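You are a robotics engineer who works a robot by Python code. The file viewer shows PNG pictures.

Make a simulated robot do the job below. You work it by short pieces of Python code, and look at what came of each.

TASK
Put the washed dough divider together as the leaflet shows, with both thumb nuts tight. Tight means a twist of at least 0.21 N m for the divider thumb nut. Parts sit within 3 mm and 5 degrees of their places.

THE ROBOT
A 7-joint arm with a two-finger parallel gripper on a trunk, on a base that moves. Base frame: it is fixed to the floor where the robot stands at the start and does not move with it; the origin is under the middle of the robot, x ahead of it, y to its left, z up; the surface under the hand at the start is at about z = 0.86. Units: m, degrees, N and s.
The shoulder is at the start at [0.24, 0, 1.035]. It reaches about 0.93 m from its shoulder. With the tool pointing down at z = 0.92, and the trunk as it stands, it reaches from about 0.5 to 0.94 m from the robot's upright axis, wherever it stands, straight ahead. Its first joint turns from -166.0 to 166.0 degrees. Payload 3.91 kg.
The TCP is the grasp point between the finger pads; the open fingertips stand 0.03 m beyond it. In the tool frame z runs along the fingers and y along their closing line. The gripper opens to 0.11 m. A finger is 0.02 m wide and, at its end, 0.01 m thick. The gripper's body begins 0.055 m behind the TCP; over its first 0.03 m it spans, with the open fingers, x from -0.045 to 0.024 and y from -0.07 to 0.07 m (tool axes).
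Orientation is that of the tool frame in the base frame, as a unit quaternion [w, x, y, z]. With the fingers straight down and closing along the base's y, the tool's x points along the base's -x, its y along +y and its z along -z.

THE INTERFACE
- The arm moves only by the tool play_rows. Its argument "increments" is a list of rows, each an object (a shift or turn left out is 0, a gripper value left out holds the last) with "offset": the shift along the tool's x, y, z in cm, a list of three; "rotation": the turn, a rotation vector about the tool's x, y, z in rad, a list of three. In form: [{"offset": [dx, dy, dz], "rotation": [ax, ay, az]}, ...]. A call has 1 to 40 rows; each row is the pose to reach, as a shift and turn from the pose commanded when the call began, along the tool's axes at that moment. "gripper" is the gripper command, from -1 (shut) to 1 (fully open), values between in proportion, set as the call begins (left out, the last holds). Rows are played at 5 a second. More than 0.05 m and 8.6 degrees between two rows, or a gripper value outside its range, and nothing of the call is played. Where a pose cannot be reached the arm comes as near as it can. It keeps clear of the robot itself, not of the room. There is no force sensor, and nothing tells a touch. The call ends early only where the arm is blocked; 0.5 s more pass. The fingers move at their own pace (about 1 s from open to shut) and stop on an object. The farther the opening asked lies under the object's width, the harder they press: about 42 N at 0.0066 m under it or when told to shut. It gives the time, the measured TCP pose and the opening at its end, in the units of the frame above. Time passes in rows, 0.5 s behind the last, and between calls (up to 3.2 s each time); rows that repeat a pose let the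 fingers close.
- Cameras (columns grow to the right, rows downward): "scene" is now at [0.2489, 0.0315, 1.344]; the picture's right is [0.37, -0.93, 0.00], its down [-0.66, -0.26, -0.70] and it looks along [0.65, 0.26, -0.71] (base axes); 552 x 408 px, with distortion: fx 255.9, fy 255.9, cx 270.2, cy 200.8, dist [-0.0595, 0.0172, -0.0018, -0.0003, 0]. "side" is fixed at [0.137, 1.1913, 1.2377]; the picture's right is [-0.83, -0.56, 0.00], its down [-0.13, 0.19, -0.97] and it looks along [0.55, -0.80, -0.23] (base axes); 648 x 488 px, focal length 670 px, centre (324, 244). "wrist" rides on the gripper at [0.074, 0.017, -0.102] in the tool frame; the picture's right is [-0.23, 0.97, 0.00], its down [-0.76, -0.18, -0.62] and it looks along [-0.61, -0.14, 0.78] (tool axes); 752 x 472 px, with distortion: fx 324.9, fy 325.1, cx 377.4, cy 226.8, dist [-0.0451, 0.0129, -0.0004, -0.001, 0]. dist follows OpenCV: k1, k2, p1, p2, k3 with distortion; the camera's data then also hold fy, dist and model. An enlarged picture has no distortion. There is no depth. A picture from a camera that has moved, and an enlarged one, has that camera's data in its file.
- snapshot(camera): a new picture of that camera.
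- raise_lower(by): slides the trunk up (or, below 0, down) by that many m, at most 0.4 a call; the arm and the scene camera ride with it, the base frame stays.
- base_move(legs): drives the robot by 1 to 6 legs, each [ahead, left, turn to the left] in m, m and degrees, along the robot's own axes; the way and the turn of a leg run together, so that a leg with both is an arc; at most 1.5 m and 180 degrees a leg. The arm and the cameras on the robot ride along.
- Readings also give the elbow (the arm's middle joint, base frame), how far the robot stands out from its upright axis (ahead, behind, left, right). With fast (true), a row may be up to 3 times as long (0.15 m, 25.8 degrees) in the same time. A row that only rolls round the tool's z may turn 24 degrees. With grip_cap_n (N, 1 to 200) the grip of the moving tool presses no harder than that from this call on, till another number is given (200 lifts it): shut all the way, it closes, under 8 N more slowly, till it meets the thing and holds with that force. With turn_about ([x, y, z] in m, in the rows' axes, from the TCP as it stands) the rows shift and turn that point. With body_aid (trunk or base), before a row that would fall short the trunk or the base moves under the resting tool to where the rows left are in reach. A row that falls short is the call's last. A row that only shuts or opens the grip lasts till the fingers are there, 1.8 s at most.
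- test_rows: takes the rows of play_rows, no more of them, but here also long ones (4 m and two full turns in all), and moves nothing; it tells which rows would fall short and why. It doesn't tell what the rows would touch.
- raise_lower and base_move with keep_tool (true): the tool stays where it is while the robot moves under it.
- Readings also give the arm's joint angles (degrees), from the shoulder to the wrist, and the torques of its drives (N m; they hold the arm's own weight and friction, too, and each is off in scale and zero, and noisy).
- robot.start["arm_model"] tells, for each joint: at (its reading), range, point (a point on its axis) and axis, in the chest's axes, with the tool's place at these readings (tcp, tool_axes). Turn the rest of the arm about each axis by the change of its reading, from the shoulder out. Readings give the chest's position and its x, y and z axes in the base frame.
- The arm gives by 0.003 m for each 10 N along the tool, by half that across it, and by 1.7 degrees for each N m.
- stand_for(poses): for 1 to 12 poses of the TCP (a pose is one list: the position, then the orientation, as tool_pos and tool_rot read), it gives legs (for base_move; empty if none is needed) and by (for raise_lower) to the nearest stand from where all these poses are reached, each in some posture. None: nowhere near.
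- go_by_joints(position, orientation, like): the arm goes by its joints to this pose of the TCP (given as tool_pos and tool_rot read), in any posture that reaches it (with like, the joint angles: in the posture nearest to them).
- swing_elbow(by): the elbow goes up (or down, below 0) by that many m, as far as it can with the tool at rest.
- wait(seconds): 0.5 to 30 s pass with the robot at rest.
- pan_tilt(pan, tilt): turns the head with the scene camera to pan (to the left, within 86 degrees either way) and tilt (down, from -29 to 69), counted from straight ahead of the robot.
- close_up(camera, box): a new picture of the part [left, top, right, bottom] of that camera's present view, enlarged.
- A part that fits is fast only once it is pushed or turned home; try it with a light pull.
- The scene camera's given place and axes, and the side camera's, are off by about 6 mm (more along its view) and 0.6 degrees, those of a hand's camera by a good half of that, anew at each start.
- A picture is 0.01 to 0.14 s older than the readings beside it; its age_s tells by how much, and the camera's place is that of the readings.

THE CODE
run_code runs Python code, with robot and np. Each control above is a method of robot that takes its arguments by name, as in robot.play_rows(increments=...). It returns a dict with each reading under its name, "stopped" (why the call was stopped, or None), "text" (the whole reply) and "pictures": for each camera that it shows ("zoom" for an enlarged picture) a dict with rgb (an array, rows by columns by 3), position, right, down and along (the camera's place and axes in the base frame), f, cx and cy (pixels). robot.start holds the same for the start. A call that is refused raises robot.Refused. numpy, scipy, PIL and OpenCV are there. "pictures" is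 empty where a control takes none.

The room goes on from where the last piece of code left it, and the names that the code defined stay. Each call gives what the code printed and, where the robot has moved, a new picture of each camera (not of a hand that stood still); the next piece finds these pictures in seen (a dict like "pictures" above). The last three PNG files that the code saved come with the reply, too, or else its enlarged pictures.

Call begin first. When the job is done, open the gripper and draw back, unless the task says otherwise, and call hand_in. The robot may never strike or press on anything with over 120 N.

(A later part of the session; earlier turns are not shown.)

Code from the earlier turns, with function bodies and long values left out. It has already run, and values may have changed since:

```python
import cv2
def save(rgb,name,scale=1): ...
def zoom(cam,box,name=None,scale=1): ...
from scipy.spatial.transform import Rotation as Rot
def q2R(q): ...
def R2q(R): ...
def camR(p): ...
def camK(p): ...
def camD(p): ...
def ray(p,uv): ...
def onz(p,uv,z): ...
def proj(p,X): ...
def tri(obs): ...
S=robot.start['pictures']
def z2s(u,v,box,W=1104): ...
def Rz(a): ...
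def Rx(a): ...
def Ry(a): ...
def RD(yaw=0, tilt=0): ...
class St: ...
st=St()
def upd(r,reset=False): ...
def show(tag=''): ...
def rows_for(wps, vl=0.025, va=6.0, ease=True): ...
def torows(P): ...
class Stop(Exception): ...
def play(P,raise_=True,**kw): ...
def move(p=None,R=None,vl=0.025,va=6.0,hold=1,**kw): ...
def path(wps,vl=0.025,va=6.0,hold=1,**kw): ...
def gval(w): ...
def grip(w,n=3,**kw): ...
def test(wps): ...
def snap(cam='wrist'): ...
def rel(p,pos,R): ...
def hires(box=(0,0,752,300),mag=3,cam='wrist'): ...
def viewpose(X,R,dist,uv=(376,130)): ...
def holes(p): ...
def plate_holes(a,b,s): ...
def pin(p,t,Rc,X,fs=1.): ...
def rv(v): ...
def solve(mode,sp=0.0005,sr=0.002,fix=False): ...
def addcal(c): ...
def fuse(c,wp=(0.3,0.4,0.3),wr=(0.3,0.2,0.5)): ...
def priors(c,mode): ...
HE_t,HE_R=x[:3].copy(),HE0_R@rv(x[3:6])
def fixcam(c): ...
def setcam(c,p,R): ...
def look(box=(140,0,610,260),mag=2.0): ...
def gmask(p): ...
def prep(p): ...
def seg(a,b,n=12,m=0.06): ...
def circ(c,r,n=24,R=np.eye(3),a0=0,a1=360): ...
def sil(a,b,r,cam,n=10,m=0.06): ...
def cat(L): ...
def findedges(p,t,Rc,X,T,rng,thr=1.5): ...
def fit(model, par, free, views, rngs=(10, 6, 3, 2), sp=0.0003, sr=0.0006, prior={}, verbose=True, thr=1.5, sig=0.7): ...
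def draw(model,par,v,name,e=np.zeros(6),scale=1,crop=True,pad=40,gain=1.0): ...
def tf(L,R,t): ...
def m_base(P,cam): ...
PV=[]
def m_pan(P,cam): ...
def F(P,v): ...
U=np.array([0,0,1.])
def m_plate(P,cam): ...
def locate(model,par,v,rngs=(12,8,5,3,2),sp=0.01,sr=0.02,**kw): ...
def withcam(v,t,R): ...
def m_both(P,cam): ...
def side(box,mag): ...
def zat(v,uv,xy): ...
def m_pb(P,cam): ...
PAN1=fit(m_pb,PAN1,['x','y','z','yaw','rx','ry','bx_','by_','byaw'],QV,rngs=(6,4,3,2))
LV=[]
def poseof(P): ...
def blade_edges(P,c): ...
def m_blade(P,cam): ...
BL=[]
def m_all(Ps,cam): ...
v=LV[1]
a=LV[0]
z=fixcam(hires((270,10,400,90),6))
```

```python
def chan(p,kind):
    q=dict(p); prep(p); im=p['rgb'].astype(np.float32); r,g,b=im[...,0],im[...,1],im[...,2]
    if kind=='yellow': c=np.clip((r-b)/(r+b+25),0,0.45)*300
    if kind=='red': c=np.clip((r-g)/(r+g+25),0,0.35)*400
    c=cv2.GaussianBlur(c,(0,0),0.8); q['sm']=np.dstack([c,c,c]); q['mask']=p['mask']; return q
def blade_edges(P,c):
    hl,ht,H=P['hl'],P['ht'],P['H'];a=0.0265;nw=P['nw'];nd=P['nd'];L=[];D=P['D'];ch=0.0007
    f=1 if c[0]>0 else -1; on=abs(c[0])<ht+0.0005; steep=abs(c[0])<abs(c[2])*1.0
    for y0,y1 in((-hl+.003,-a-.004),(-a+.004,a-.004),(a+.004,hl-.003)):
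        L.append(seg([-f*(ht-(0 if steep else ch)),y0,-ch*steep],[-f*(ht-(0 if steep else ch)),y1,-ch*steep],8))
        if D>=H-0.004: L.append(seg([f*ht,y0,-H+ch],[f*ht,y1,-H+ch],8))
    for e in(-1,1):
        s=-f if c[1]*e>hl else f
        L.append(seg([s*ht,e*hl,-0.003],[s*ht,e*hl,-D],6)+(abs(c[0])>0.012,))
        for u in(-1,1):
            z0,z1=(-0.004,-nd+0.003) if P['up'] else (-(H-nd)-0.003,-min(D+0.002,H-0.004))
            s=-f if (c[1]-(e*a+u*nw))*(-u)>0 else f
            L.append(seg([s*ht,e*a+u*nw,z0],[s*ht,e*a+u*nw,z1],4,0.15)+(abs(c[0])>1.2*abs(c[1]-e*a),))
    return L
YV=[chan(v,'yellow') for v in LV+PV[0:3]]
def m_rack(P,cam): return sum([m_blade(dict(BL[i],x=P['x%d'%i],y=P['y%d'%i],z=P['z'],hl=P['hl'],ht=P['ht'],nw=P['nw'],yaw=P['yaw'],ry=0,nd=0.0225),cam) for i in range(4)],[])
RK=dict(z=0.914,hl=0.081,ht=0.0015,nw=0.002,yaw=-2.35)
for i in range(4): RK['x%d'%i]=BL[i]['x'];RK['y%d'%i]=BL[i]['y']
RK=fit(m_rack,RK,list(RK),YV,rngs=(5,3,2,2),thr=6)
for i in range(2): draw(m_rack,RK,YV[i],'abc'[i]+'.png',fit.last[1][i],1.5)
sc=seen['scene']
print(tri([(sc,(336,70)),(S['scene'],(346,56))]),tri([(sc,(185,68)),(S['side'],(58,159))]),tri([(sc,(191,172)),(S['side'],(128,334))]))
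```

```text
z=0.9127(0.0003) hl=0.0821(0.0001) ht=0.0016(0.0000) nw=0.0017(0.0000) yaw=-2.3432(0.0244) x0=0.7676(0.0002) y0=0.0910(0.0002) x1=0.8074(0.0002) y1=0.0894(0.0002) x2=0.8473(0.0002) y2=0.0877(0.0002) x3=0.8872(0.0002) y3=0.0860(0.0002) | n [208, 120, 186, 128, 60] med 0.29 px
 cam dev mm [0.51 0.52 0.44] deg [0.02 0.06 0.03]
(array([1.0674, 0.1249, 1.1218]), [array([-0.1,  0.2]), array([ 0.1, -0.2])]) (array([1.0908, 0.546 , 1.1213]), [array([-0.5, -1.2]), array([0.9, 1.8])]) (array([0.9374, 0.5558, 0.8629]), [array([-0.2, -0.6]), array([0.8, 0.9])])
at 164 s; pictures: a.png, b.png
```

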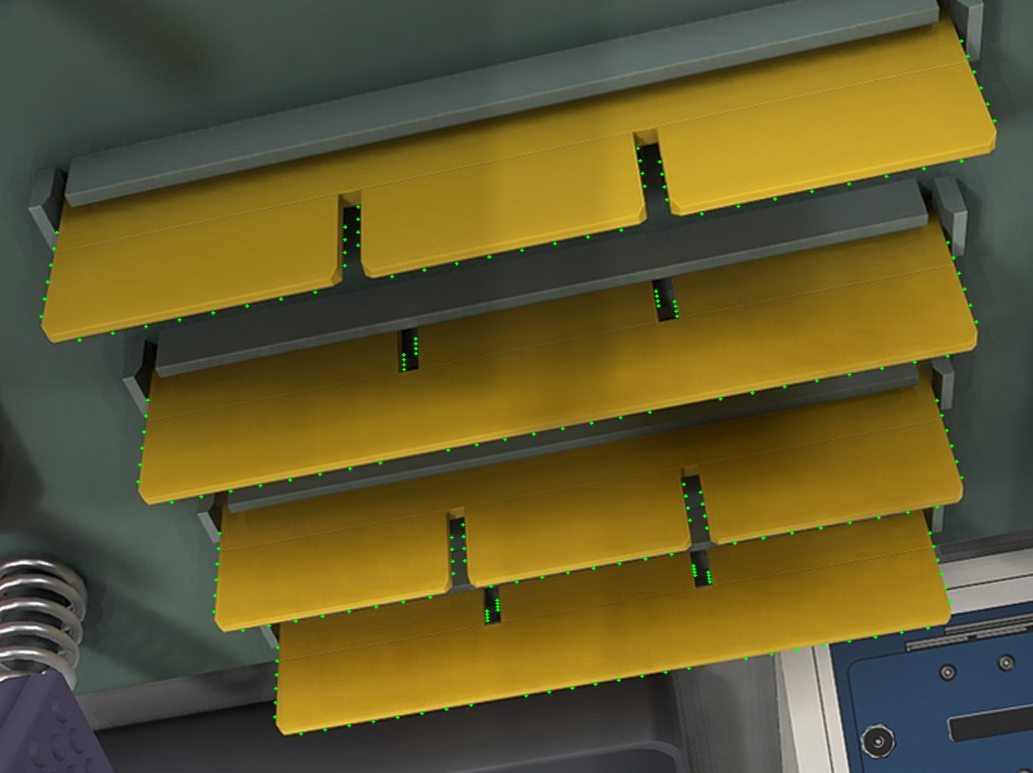

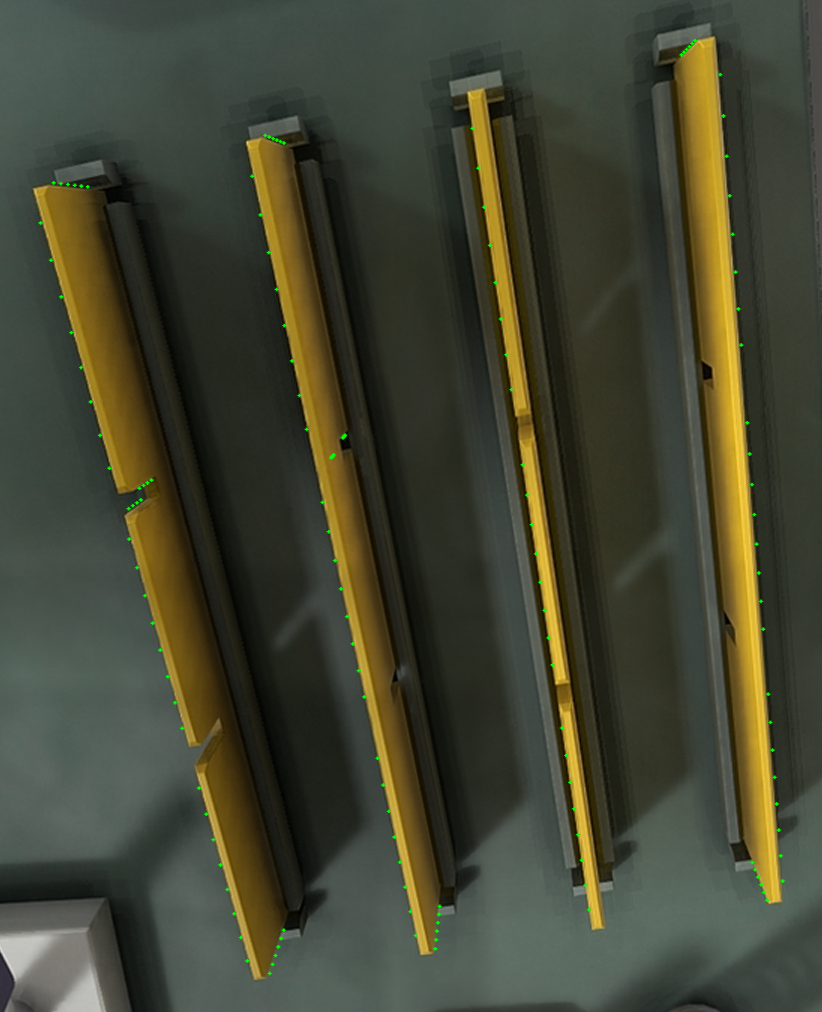

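```python
RK['hl']=0.0819
for i in range(4): BL[i].update(x=RK['x%d'%i],y=RK['y%d'%i],z=RK['z'],yaw=RK['yaw'],ry=0,hl=0.0819,ht=0.0016,nw=0.0018,nd=0.0225)
left=[0,1,2,3]
def m_shift(P,cam): return sum([m_blade(dict(BL[i],x=BL[i]['x']+P['dx'],y=BL[i]['y']+P['dy'],z=BL[i]['z']+P['dz']),cam) for i in left],[])
def hover_blade(i):
    b=BL[i];R=RD(b['yaw']-90);c=np.array([b['x'],b['y'],0])
    path([(c+U*1.06,R),(c+U*0.975,R)],gripper=gval(0.02),hold=3); show()
    v=chan(look((100,0,660,290),2),'yellow')
    d=fit(m_shift,dict(dx=0,dy=0,dz=0),['dx','dy','dz'],[v],rngs=(6,4,3,2),sp=0,thr=6,prior=dict(dz=0.0004,dy=0.0005))
    draw(m_shift,d,v,'a.png',crop=False)
    print('fused-cmd',(v['fp']-v['pc'])*1000,Rot.from_matrix(v['fR']@v['Rc'].T).as_rotvec(degrees=True))
    return v,d
v,d=hover_blade(0)
```

```text
p [0.7692 0.0923 0.9759] err mm [1.6 1.3 0.9] deg [ 0.08  0.08 -0.25] w 0.0203 q [ 80.4  97.7 -86.3 107.4 -81.4  91.3 -59.9] stop None
dx=-0.0006(0.0000) dy=-0.0003(0.0001) dz=-0.0008(0.0001) | n [109] med 0.37 px
fused-cmd [0.7243 0.8979 0.5549] [ 0.0999  0.088  -0.1888]
at 167 s; pictures: scene, wrist, side, a.png
```

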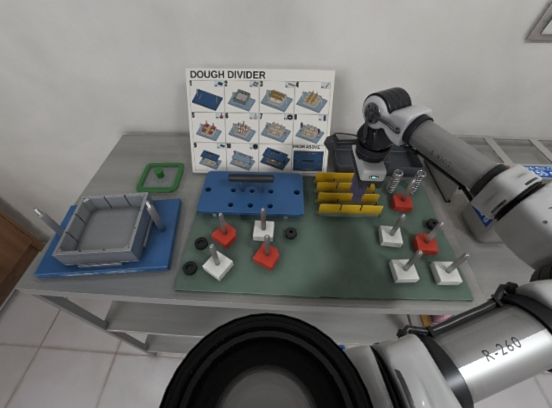

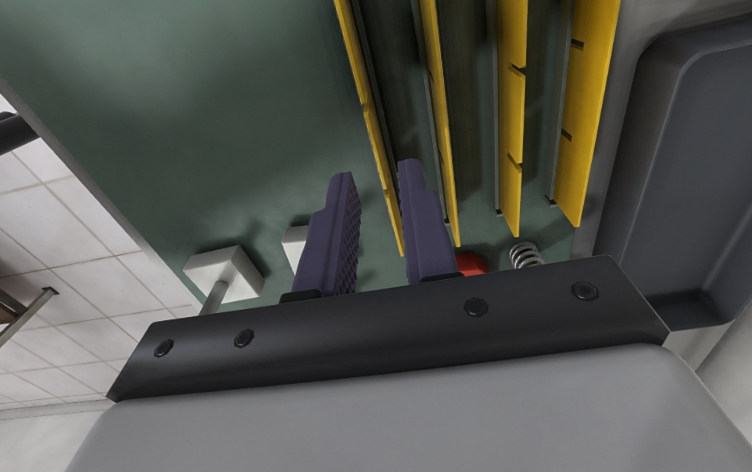

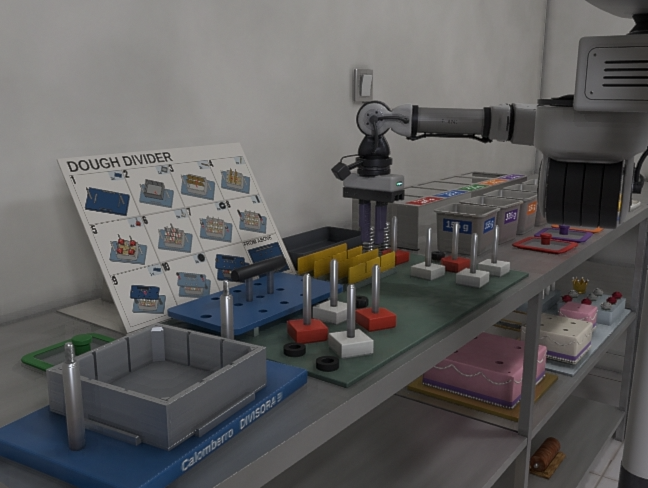

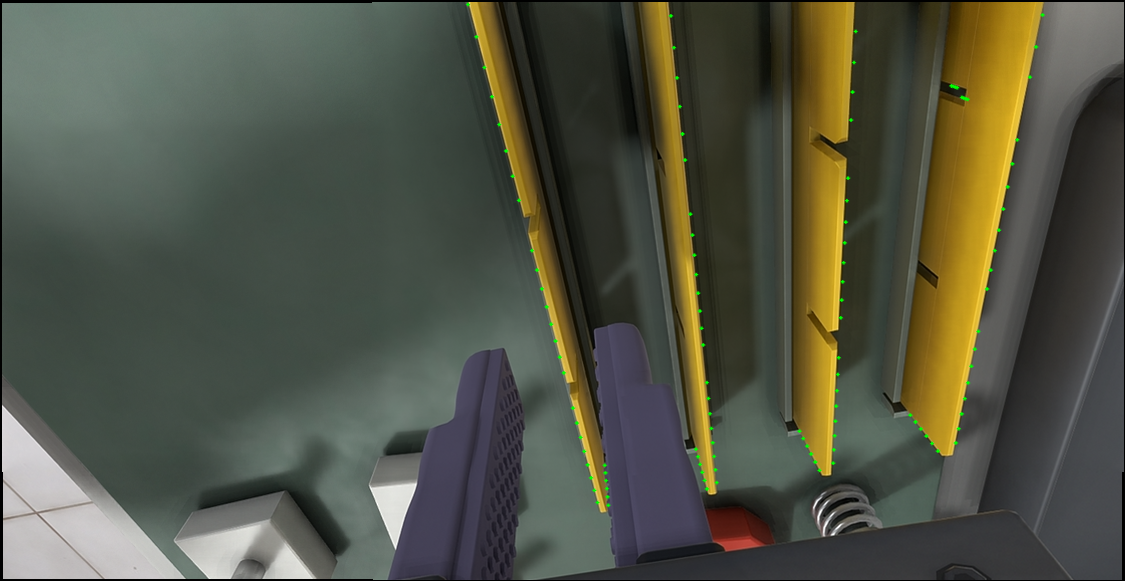

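```python
def m_held(P,cam):  # blade pose in the tool frame; P['T'] = (p,R) of the tool
    p,R=P['T']; Rb=R@rv([0,np.radians(P['pitch']),np.radians(P['dyaw'])])@Rx(P['roll'])@np.array([[0,1,0],[1,0,0],[0,0,-1.]]); t=p+R@np.array([P['ox'],P['oy'],P['oz']])
    return tf(blade_edges(dict(P['b'],D=P['b']['H']),(cam-t)@Rb),Rb,t)
def grab_blade(i,v,d):
    b=BL[i]; off=(v['fp']-v['pc'])-0.8*np.array([d['dx'],d['dy'],d['dz']])
    Rg=Rot.from_matrix(v['fR']@v['Rc'].T).inv().as_matrix()@RD(b['yaw']-90)
    tgt=np.array([b['x'],b['y'],b['z']+0.008])-off
    path([(tgt+U*0.04,Rg),(tgt,Rg)],vl=0.01,hold=3); show()
    v=chan(look((100,0,752,290),2),'yellow')
    d=fit(m_shift,dict(dx=0,dy=0,dz=0),['dx','dy','dz'],[v],rngs=(6,4,3,2),sp=0,thr=6,prior=dict(dz=0.0004,dy=0.0005))
    o=v['fR'].T@(np.array([b['x']+d['dx'],b['y']+d['dy'],b['z']+d['dz']])-v['fp']); print('blade in tool frame mm',o*1000, 'tool rot err',Rot.from_matrix(v['fR']@RD(b['yaw']-90).T).as_rotvec(degrees=True))
    save(v['rgb'],'a.png')
    assert abs(o[1])<0.002
    grip(0,n=4); show()
    move(st.pc+U*0.02,vl=0.005,hold=0); move(st.pc+U*0.05,vl=0.015,hold=2); show()
    left.remove(i)
    return o
o=grab_blade(0,v,d)
h=look((220,0,470,300),3); save(h['rgb'],'b.png')
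```

```text
p [0.7666 0.0907 0.9192] err mm [ 0.2  0.8 -0.3] deg [0.26 0.25 0.05] w 0.0203 q [ 80.7  93.9 -91.7 108.5 -86.7  87.2 -60.1] stop None
dx=-0.0001(0.0000) dy=-0.0000(0.0001) dz=-0.0009(0.0001) | n [89] med 0.61 px
blade in tool frame mm [0.643  1.1491 7.6953] tool rot err [0.0545 0.1266 0.231 ]
 p [0.767  0.0907 0.9192] err mm [ 0.6  0.8 -0.3] deg [ 0.18  0.17 -0.11] w 0.0018 q [ 80.8  93.9 -91.7 108.6 -86.8  87.1 -60. ] stop None
 p [0.7667 0.0898 0.9895] err mm [ 0.3 -0.1 -0. ] deg [ 0.1   0.25 -0.11] w 0.0018 q [ 80.8  98.9 -85.1 107.2 -79.9  92.1 -60.8] stop None
at 175 s; pictures: scene, wrist, side, a.png, b.png
```

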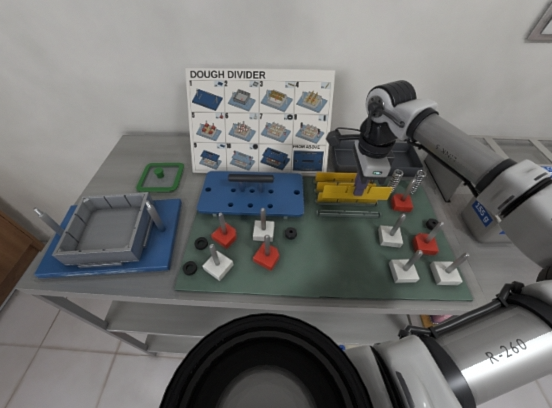

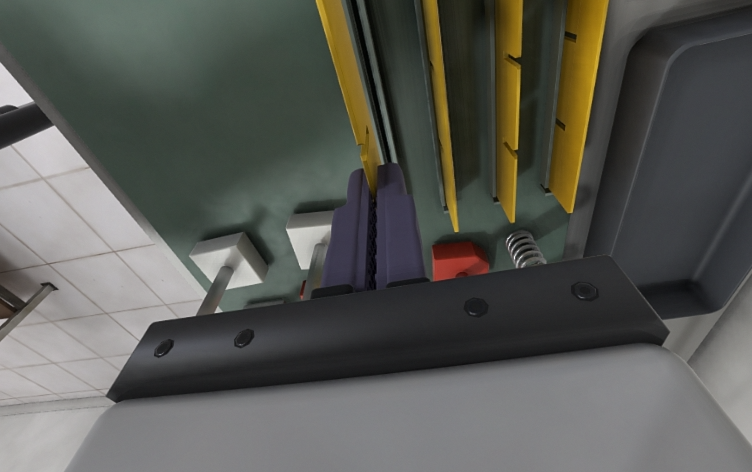

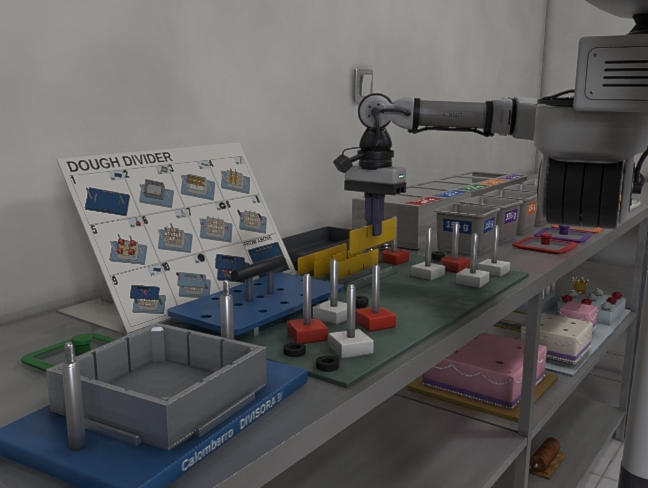

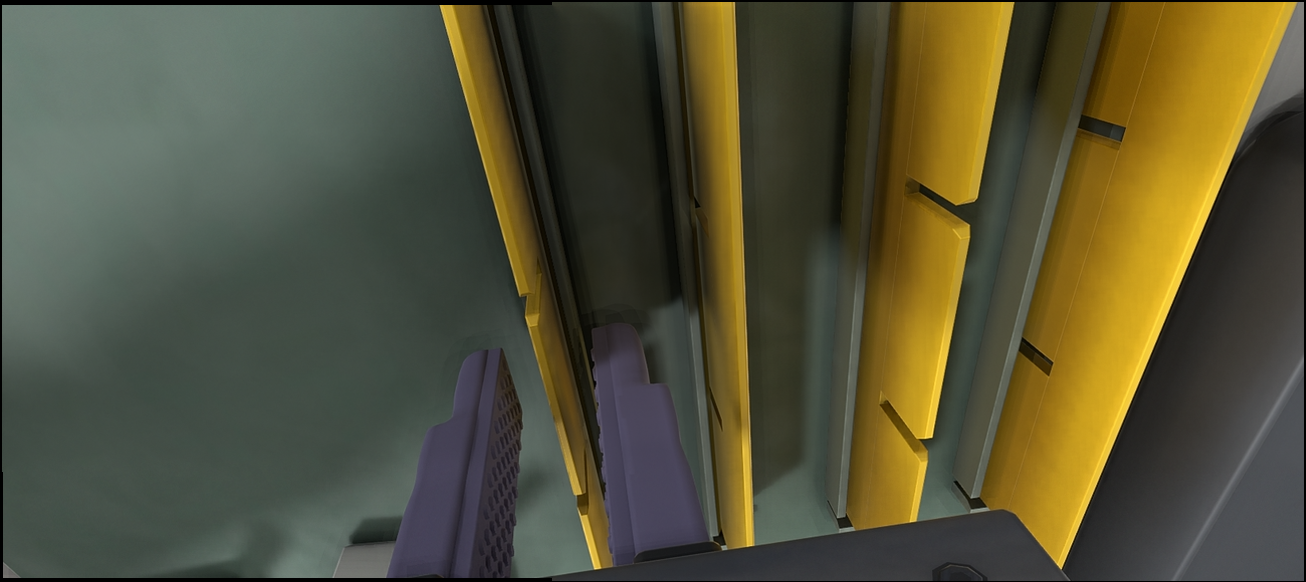

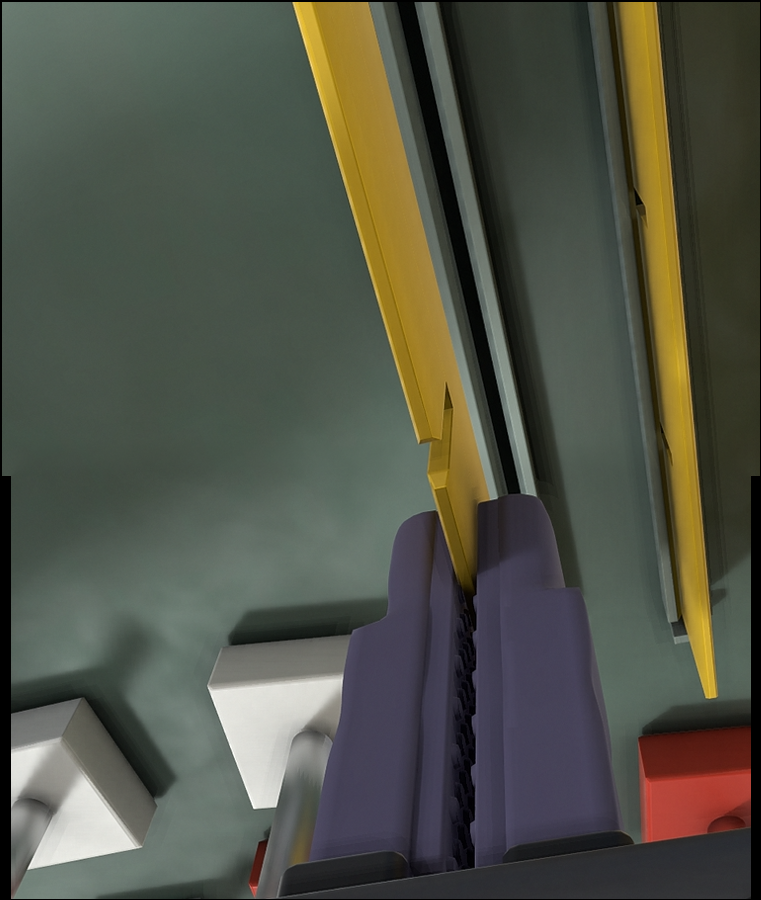

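```python
def toolview(v):
    q=dict(v); q['position']=HE_t.copy(); q['right'],q['down'],q['along']=HE_R.T; return q
tv=toolview(h)
print('notch tops',onz(tv,[(429,440),(438,487)],0.0077), 'mid',onz(tv,[(429,440),(438,487)],0.0077).mean(0))
HB=dict(T=(np.zeros(3),np.eye(3)),b=BL[0],ox=0.0006,oy=0,oz=0.0077,pitch=0,dyaw=0,roll=0)
HB=fit(m_held,HB,['oy','dyaw','roll'],[chan(tv,'yellow')],rngs=(6,4,3,2),sp=0,thr=6)
draw(m_held,HB,tv,'a.png',crop=False)
z=zoom('scene',[315,160,405,226],'b.png',2)
z=side((335,195,415,255),6); save(z['rgb'],'c.png',1.5)
```

```text
notch tops [[ 0.0303  0.0005  0.0077]
 [ 0.0238 -0.      0.0077]] mid [0.027  0.0002 0.0077]
oy=0.0004(0.0001) dyaw=0.0597(0.0659) roll=0.7146(0.0629) | n [22] med 0.15 px
at 175 s; pictures: a.png, b.png, c.png
```

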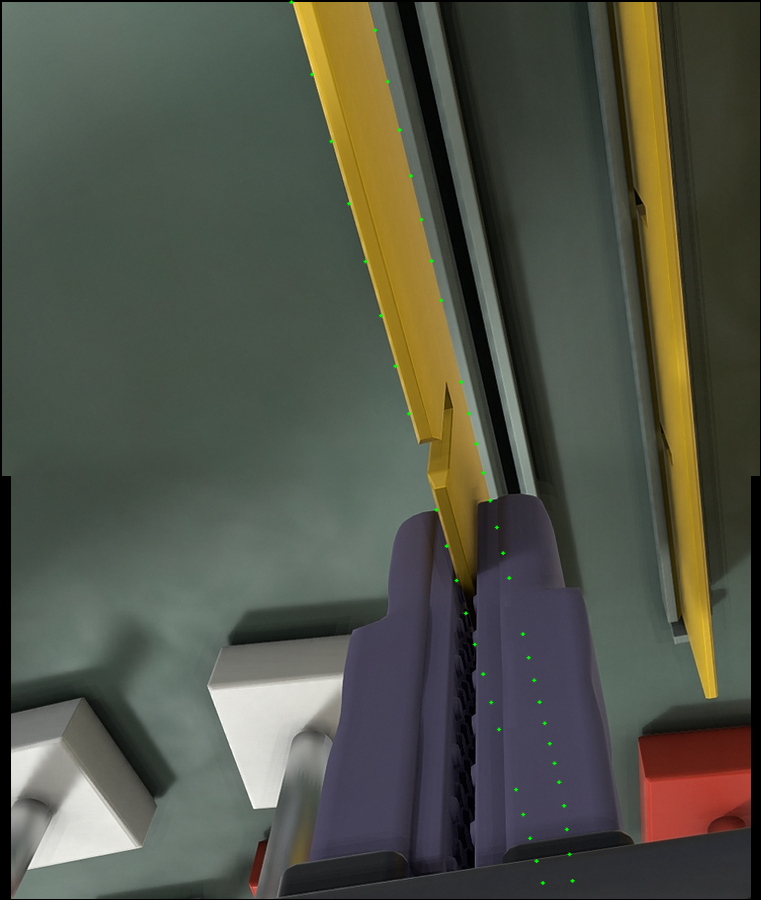

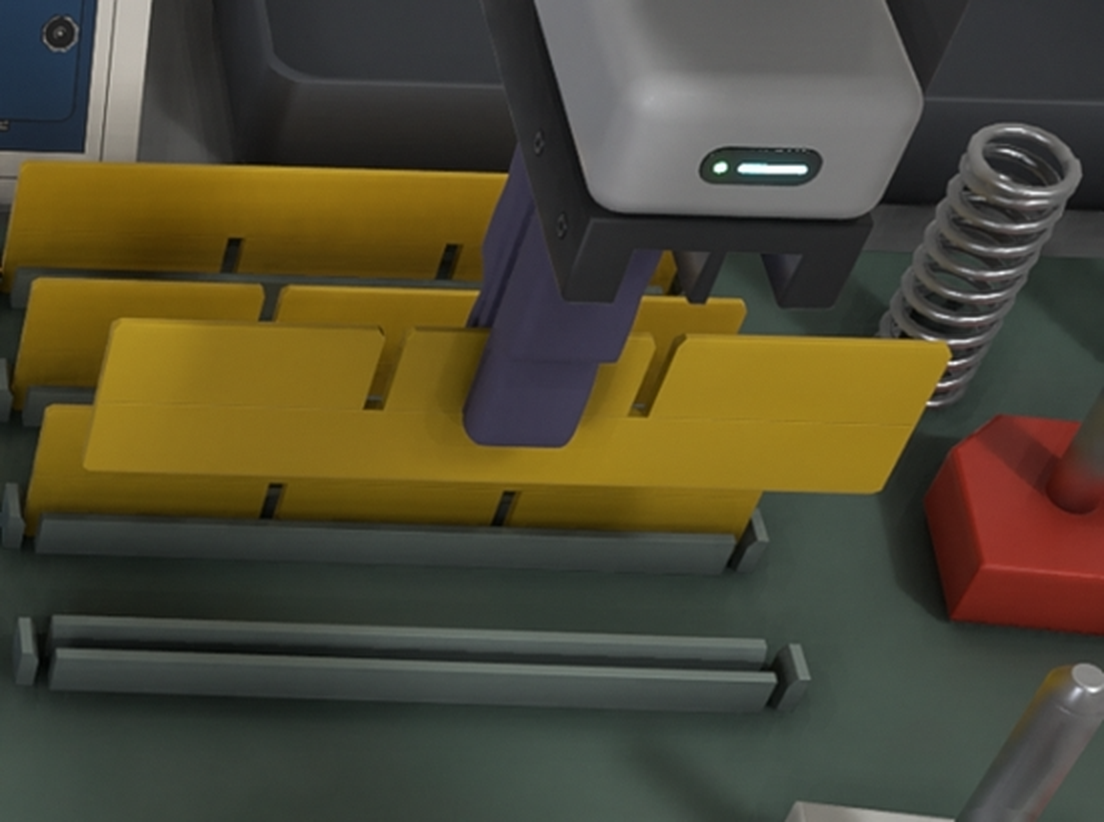

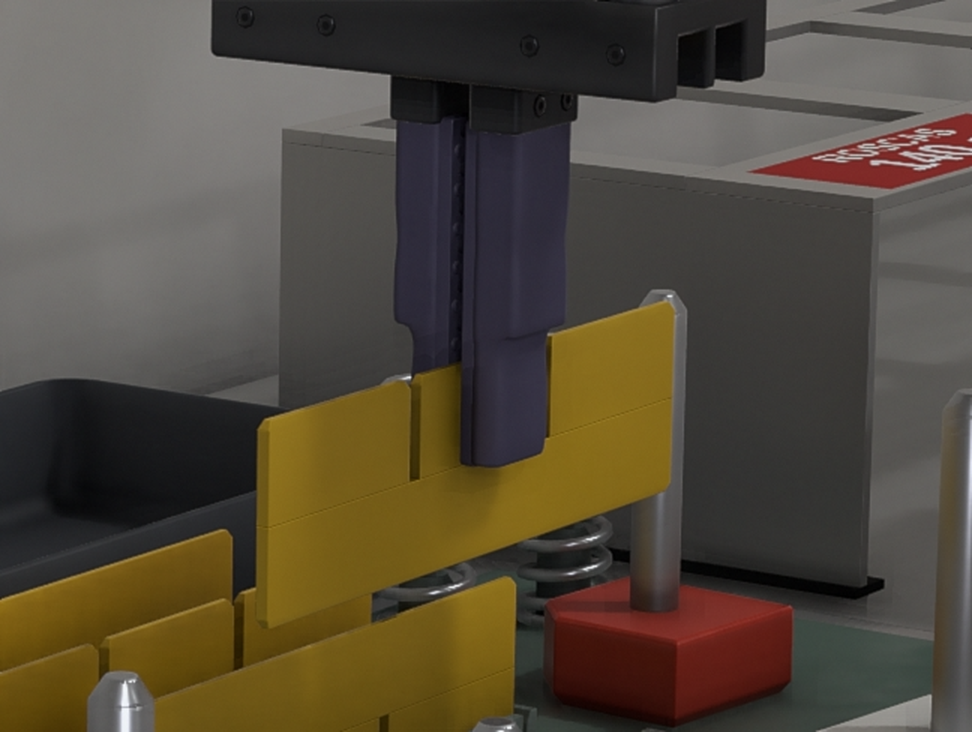

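```python
PAN1.update(x=0.6974,y=0.6996,yaw=4.92,z=0.9358,rx=0,ry=0,bot=0)
def bodymask(v):
    prep(v); H,W=v['mask'].shape
    # everything below the gripper body's front edge
    e=np.array([[0.0262,-0.2,-0.055],[0.0262,0.2,-0.055]]); uv=pin(v,HE_t,HE_R,e)
    n=np.array([-(uv[1,1]-uv[0,1]),uv[1,0]-uv[0,0]]); n/=np.linalg.norm(n)
    yy,xx=np.mgrid[:H,:W]; v['mask']|=((xx-uv[0,0])*n[0]+(yy-uv[0,1])*n[1])>-3
    return v
def colmask(v,kind,grow=9):
    im=v['rgb'].astype(np.float32); r,g,b=im[...,0],im[...,1],im[...,2]
    m={'yellow':((r-b)/(r+b+25)>0.25)&(g>r*0.6),'red':(r-g)/(r+g+25)>0.25}[kind]
    v['mask']=v['mask']|(cv2.dilate(m.astype(np.uint8),np.ones((grow,grow),np.uint8))>0); return v
def loc_pan(name='a.png',masks=('yellow',),box=(60,0,700,290),mag=2.6):
    v=bodymask(look(box,mag))
    for k in masks: colmask(v,k)
    P=fit(m_pan,PAN1,['x','y','z','yaw'],[v],rngs=(8,5,3,2),sp=0)
    if name: draw(m_pan,P,v,name,crop=False)
    return v,P
def align(v,P,local,yaw_off,o):
    # o: held part's reference point in the tool frame; returns the error of that point and of the yaw
    want=F(P,list(local)+[0]); have=v['fp']+v['fR']@o
    dR=RD(P['yaw']+yaw_off)@v['fR'].T
    e=(want-have)*[1,1,0]
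    print('error mm',e*1000,'rot',Rot.from_matrix(dR).as_rotvec(degrees=True),'height over rim mm',(have[2]-P['z'])*1000)
    return e,dR,have[2]-P['z']
def correct(e,dR,o,dz=0,k=1.0):
    R=dR@st.Rc; p=st.pc+st.Rc@o+k*e-R@o+U*dz
    move(p,R,hold=3)
ob=np.array([0.0005,0.0002,0.0527])
c=F(PAN1,[0.0265,0,0]); R=RD(PAN1['yaw']-90)
path([(st.pc*[1,1,0]+U*1.075,st.Rc),(c+U*1.075,R),(c-R@ob*[1,1,0]+U*0.994,R)],hold=3); show()
v,P=loc_pan(); e,dR,hh=align(v,P,[0.0265,0],-90,ob)
```

```text
p [0.7234 0.702  0.9947] err mm [-0.2  0.6  0.7] deg [0.   0.   0.19] w 0.0018 q [ -0.6 104.7 -92.6  89.3 -75.3  87.6  -5.6] stop None
x=0.6977(0.0000) y=0.6999(0.0000) z=0.9349(0.0000) yaw=4.8326(0.0172) | n [140] med 0.19 px
error mm [ 0.2264 -0.3661 -0.    ] rot [ 0.0089 -0.0029 -0.182 ] height over rim mm 6.724000701817001
at 185 s; pictures: scene, wrist, side, a.png
```

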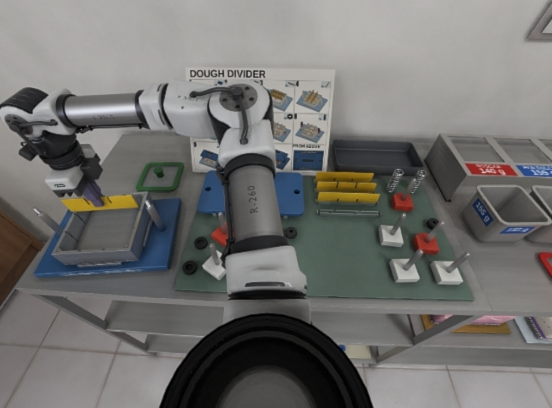

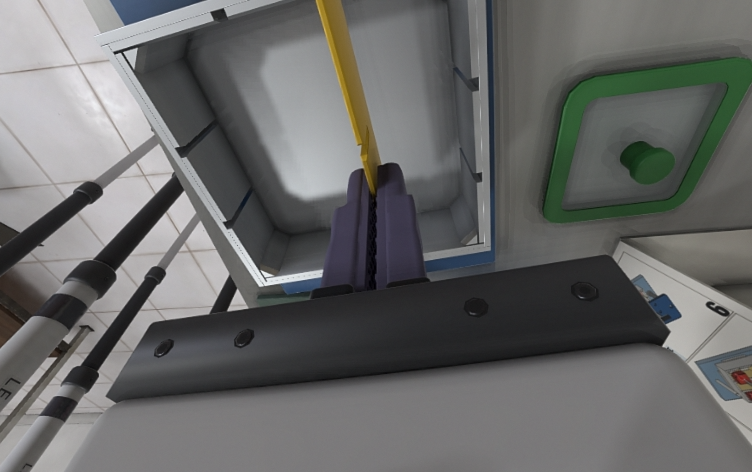

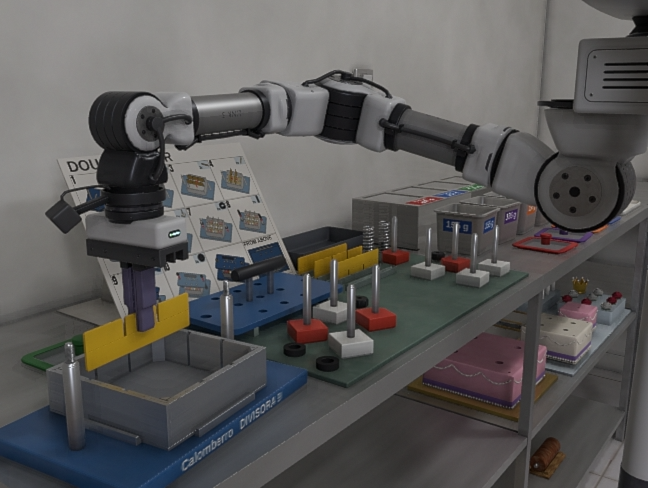

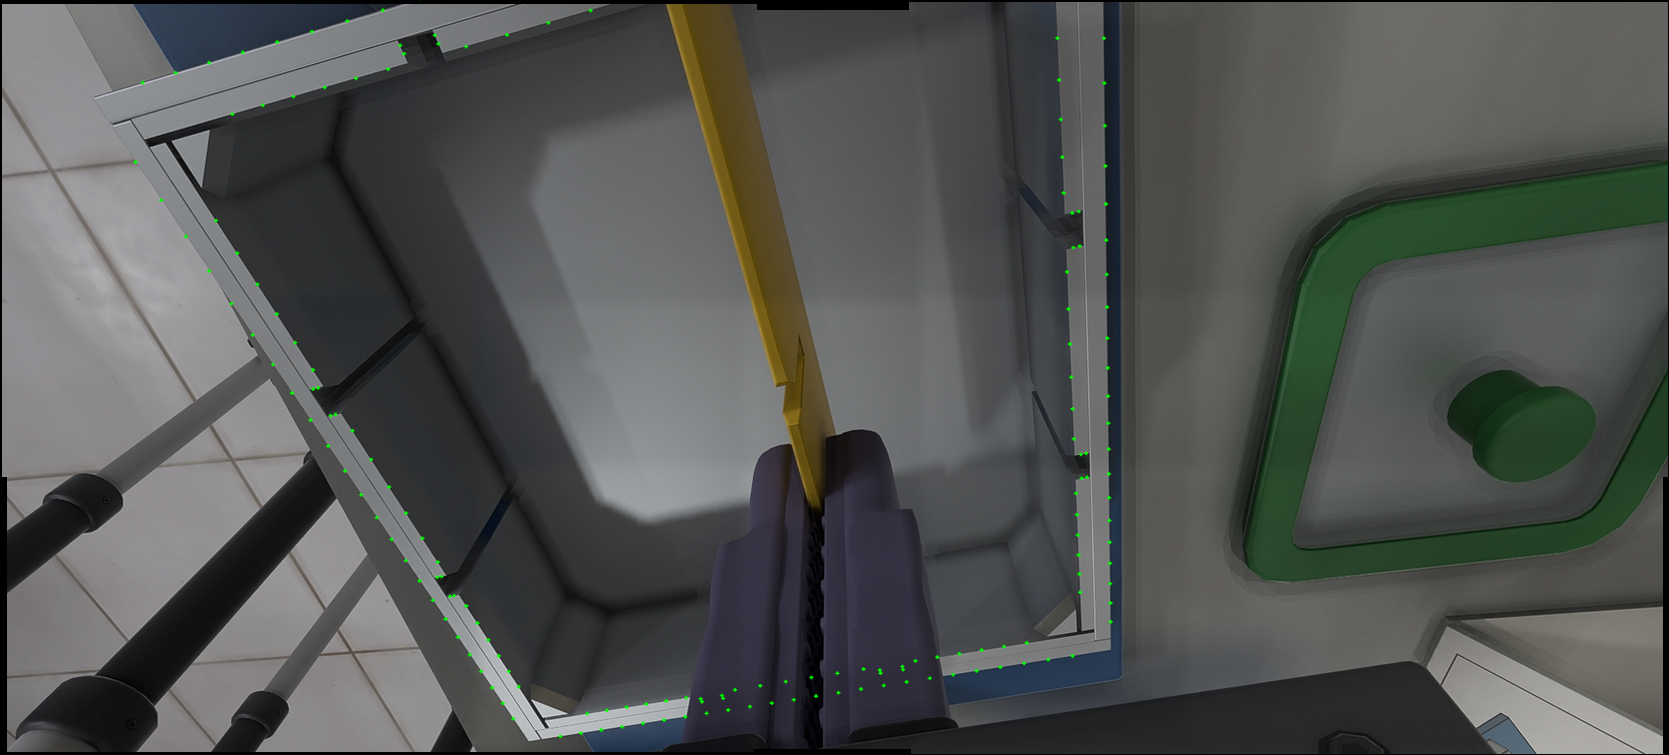

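```python
def err():
    return (st.p-st.pc)*1000, Rot.from_matrix(st.R@st.Rc.T).as_rotvec(degrees=True)
def descend(steps,thr=2.2,rthr=0.7,base=0.3,vl=0.003,quiet=False):
    out=[]
    for dz in steps:
        move(st.pc-U*dz*0.001,vl=vl,hold=1); e,a=err(); out.append('z%.4f e(%.1f %.1f %.1f) r(%.2f %.2f %.2f)'%(st.pc[2],*e,*a))
        if e[2]-base>thr or np.abs(a[:2]).max()>rthr:
            print('\n'.join(out[-3:] if quiet else out),'\nCONTACT'); return False
    print('\n'.join(out[-2:] if quiet else out)); return True
correct(e,dR,ob,dz=-0.003)
ok=descend([3,3,3,3])
z=side((70,290,210,400),4.5); save(z['rgb'],'b.png',1.6)
```

```text
z0.9880 e(-0.2 -0.1 0.0) r(-0.01 0.00 -0.12)
z0.9850 e(1.2 1.5 -0.6) r(0.07 0.09 -0.12)
z0.9820 e(-0.5 0.6 1.5) r(-0.01 0.00 -0.12)
z0.9790 e(0.3 0.6 0.3) r(0.07 0.09 -0.12)
at 188 s; pictures: scene, wrist, side, b.png
```

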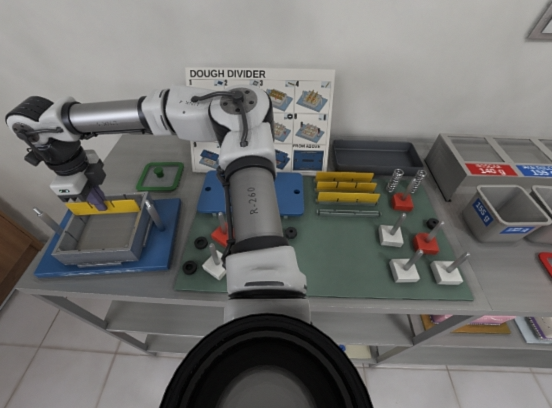

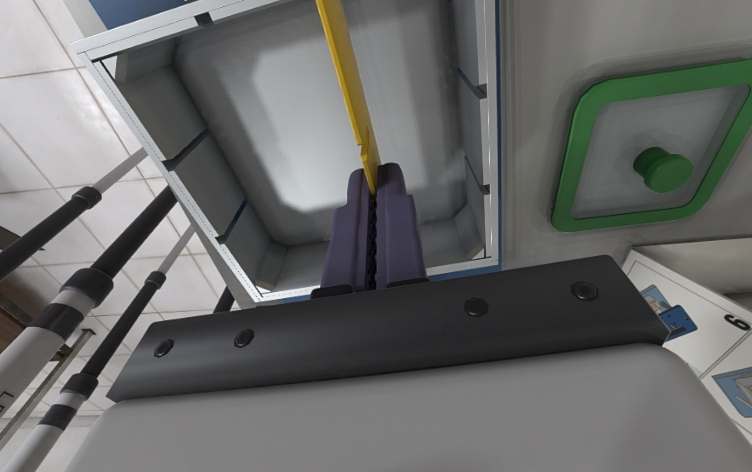

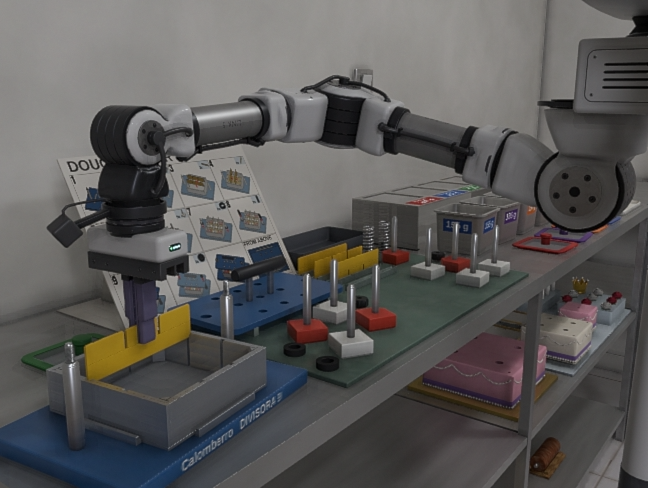

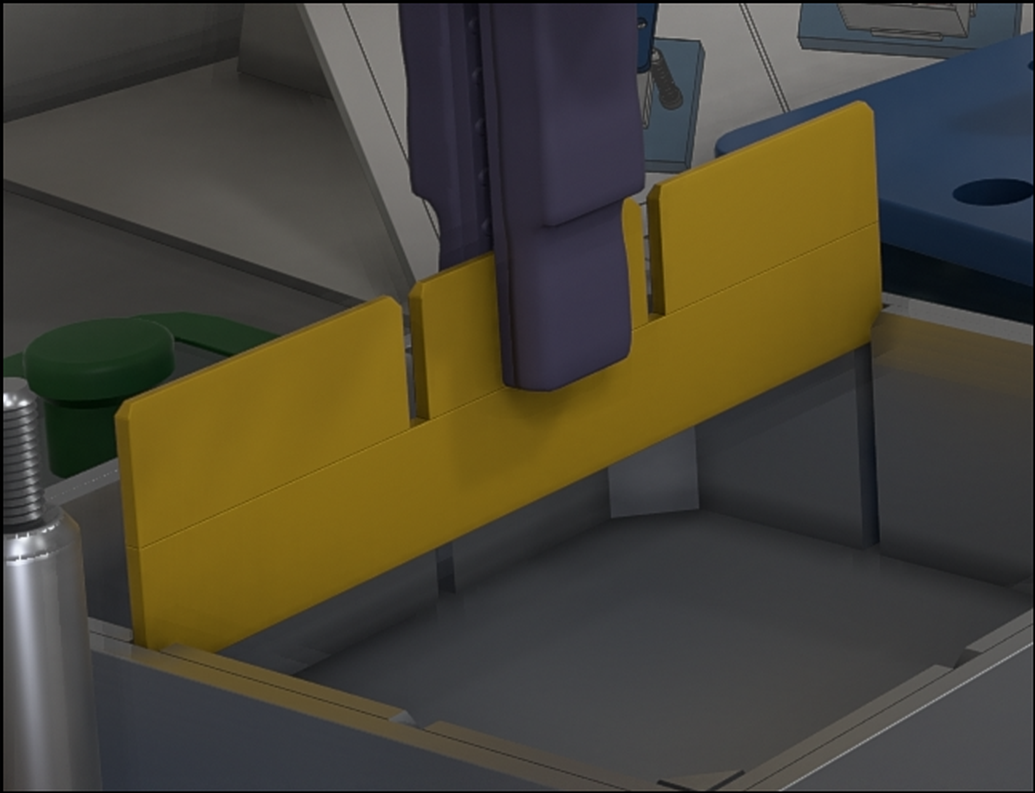

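```python
ok=descend([8,8,8,8,4,2,2,2],vl=0.004)
z=side((70,290,210,400),4.5); save(z['rgb'],'b.png',1.6)
```

```text
z0.9710 e(-0.7 0.7 0.4) r(0.07 0.09 -0.12)
z0.9630 e(-1.1 0.1 0.7) r(0.07 0.09 -0.12)
z0.9550 e(0.2 0.1 0.6) r(0.07 0.09 -0.12)
z0.9470 e(-1.2 1.2 -0.1) r(0.07 0.09 -0.12)
z0.9430 e(-0.5 -0.1 0.9) r(-0.01 0.00 -0.12)
z0.9410 e(0.6 0.9 1.6) r(-0.01 0.00 -0.12)
z0.9390 e(0.0 0.5 1.2) r(0.07 0.09 -0.12)
z0.9370 e(0.0 0.5 3.1) r(0.08 -0.07 -0.12) 
CONTACT
at 196 s; pictures: scene, wrist, side, b.png
```

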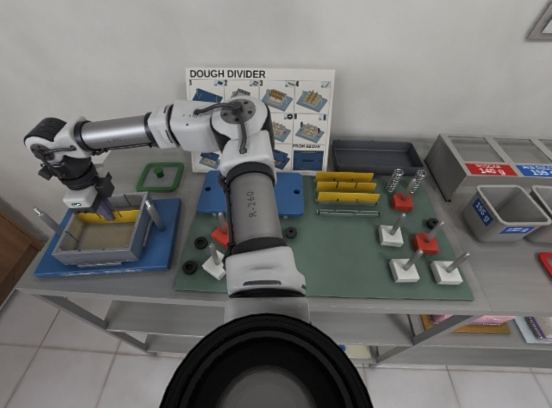

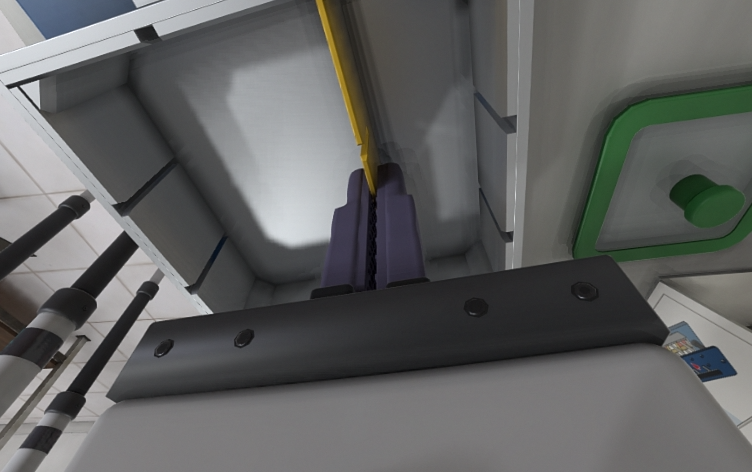

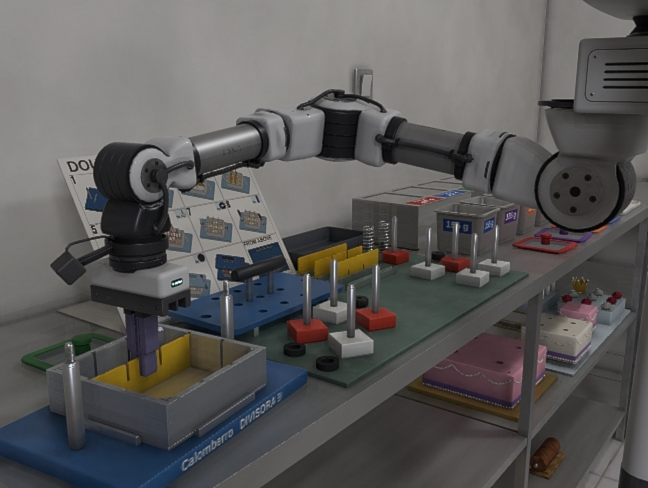

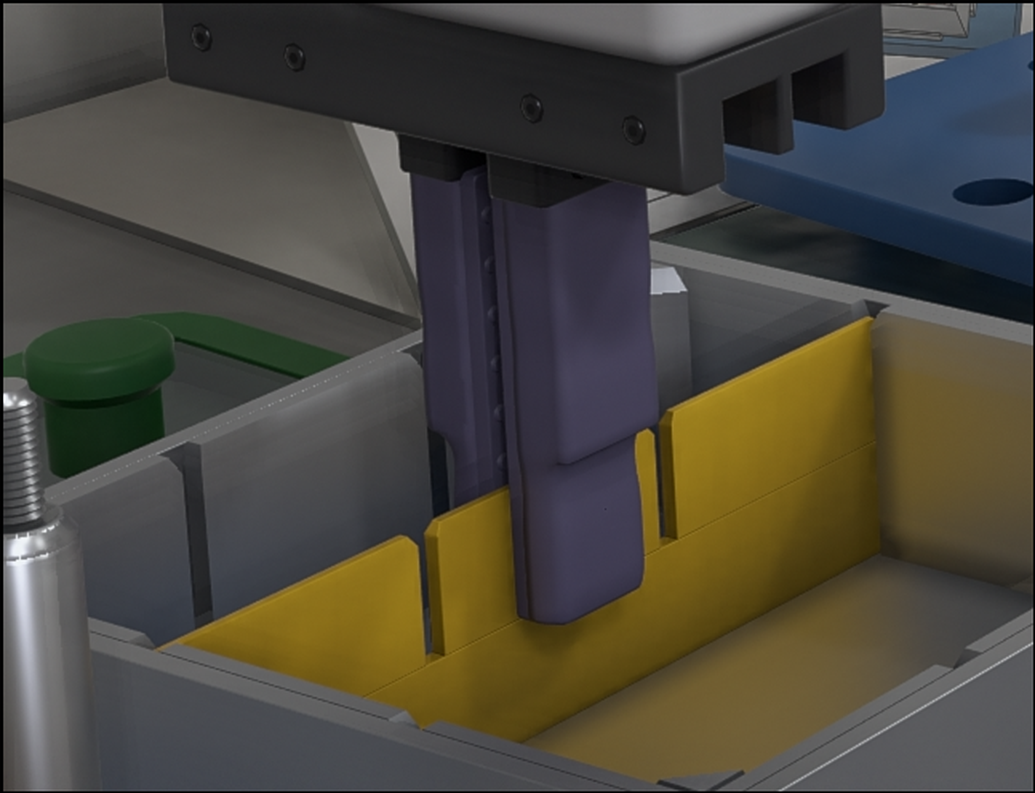

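```python
def release(w,up=1.075,back=0.002):
    move(st.pc+U*back,hold=0); grip(w,n=4); move(st.pc*[1,1,0]+U*up,vl=0.02,hold=0)
release(0.02)
v,d=hover_blade(2)
o=grab_blade(2,v,d)
def inhand_blade(i,o):
    h=look((220,0,470,300),3); tv=toolview(h)
    HB=dict(T=(np.zeros(3),np.eye(3)),b=BL[i],ox=o[0],oy=0,oz=o[2],pitch=0,dyaw=0,roll=0)
    HB=fit(m_held,HB,['oy','dyaw','roll'],[chan(tv,'yellow')],rngs=(6,4,3,2),sp=0,thr=6)
    draw(m_held,HB,tv,'b.png',crop=False); return tv,HB
tv,HB=inhand_blade(2,o)
```

```text
p [0.847  0.0871 0.9769] err mm [-0.3 -0.6  1.9] deg [0.08 0.08 0.24] w 0.0198 q [ 68.6  95.2 -85.2  90.6 -84.5  94.7 -65.2] stop None
dx=0.0001(0.0000) dy=-0.0002(0.0001) dz=-0.0008(0.0002) | n [68] med 0.63 px
fused-cmd [-0.044  -0.0491  0.9418] [0.1419 0.0959 0.1379]
 p [0.8474 0.0875 0.9198] err mm [-0.  -0.1  0.7] deg [-0.1   0.18 -0.11] w 0.0198 q [ 68.7  91.4 -89.8  91.7 -88.8  90.4 -64.3] stop None
dx=0.0001(0.0000) dy=-0.0001(0.0000) dz=-0.0012(0.0001) | n [59] med 0.31 px
blade in tool frame mm [-0.1044 -0.2265  7.5842] tool rot err [-0.2381  0.0848 -0.25  ]
 p [0.8474 0.0874 0.9198] err mm [-0.  -0.2  0.7] deg [-0.1   0.18 -0.11] w 0.0016 q [ 68.7  91.4 -89.8  91.7 -88.8  90.5 -64.3] stop None
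 p [0.8475 0.0884 0.9908] err mm [0.1 0.8 1.7] deg [-0.1   0.18 -0.11] w 0.0016 q [ 68.4  96.7 -84.8  90.3 -83.4  95.4 -64.7] stop None
oy=0.0002(0.0001) dyaw=0.0508(0.0651) roll=0.5205(0.0622) | n [20] med 0.08 px
at 216 s; pictures: scene, wrist, side, a.png, b.png
```

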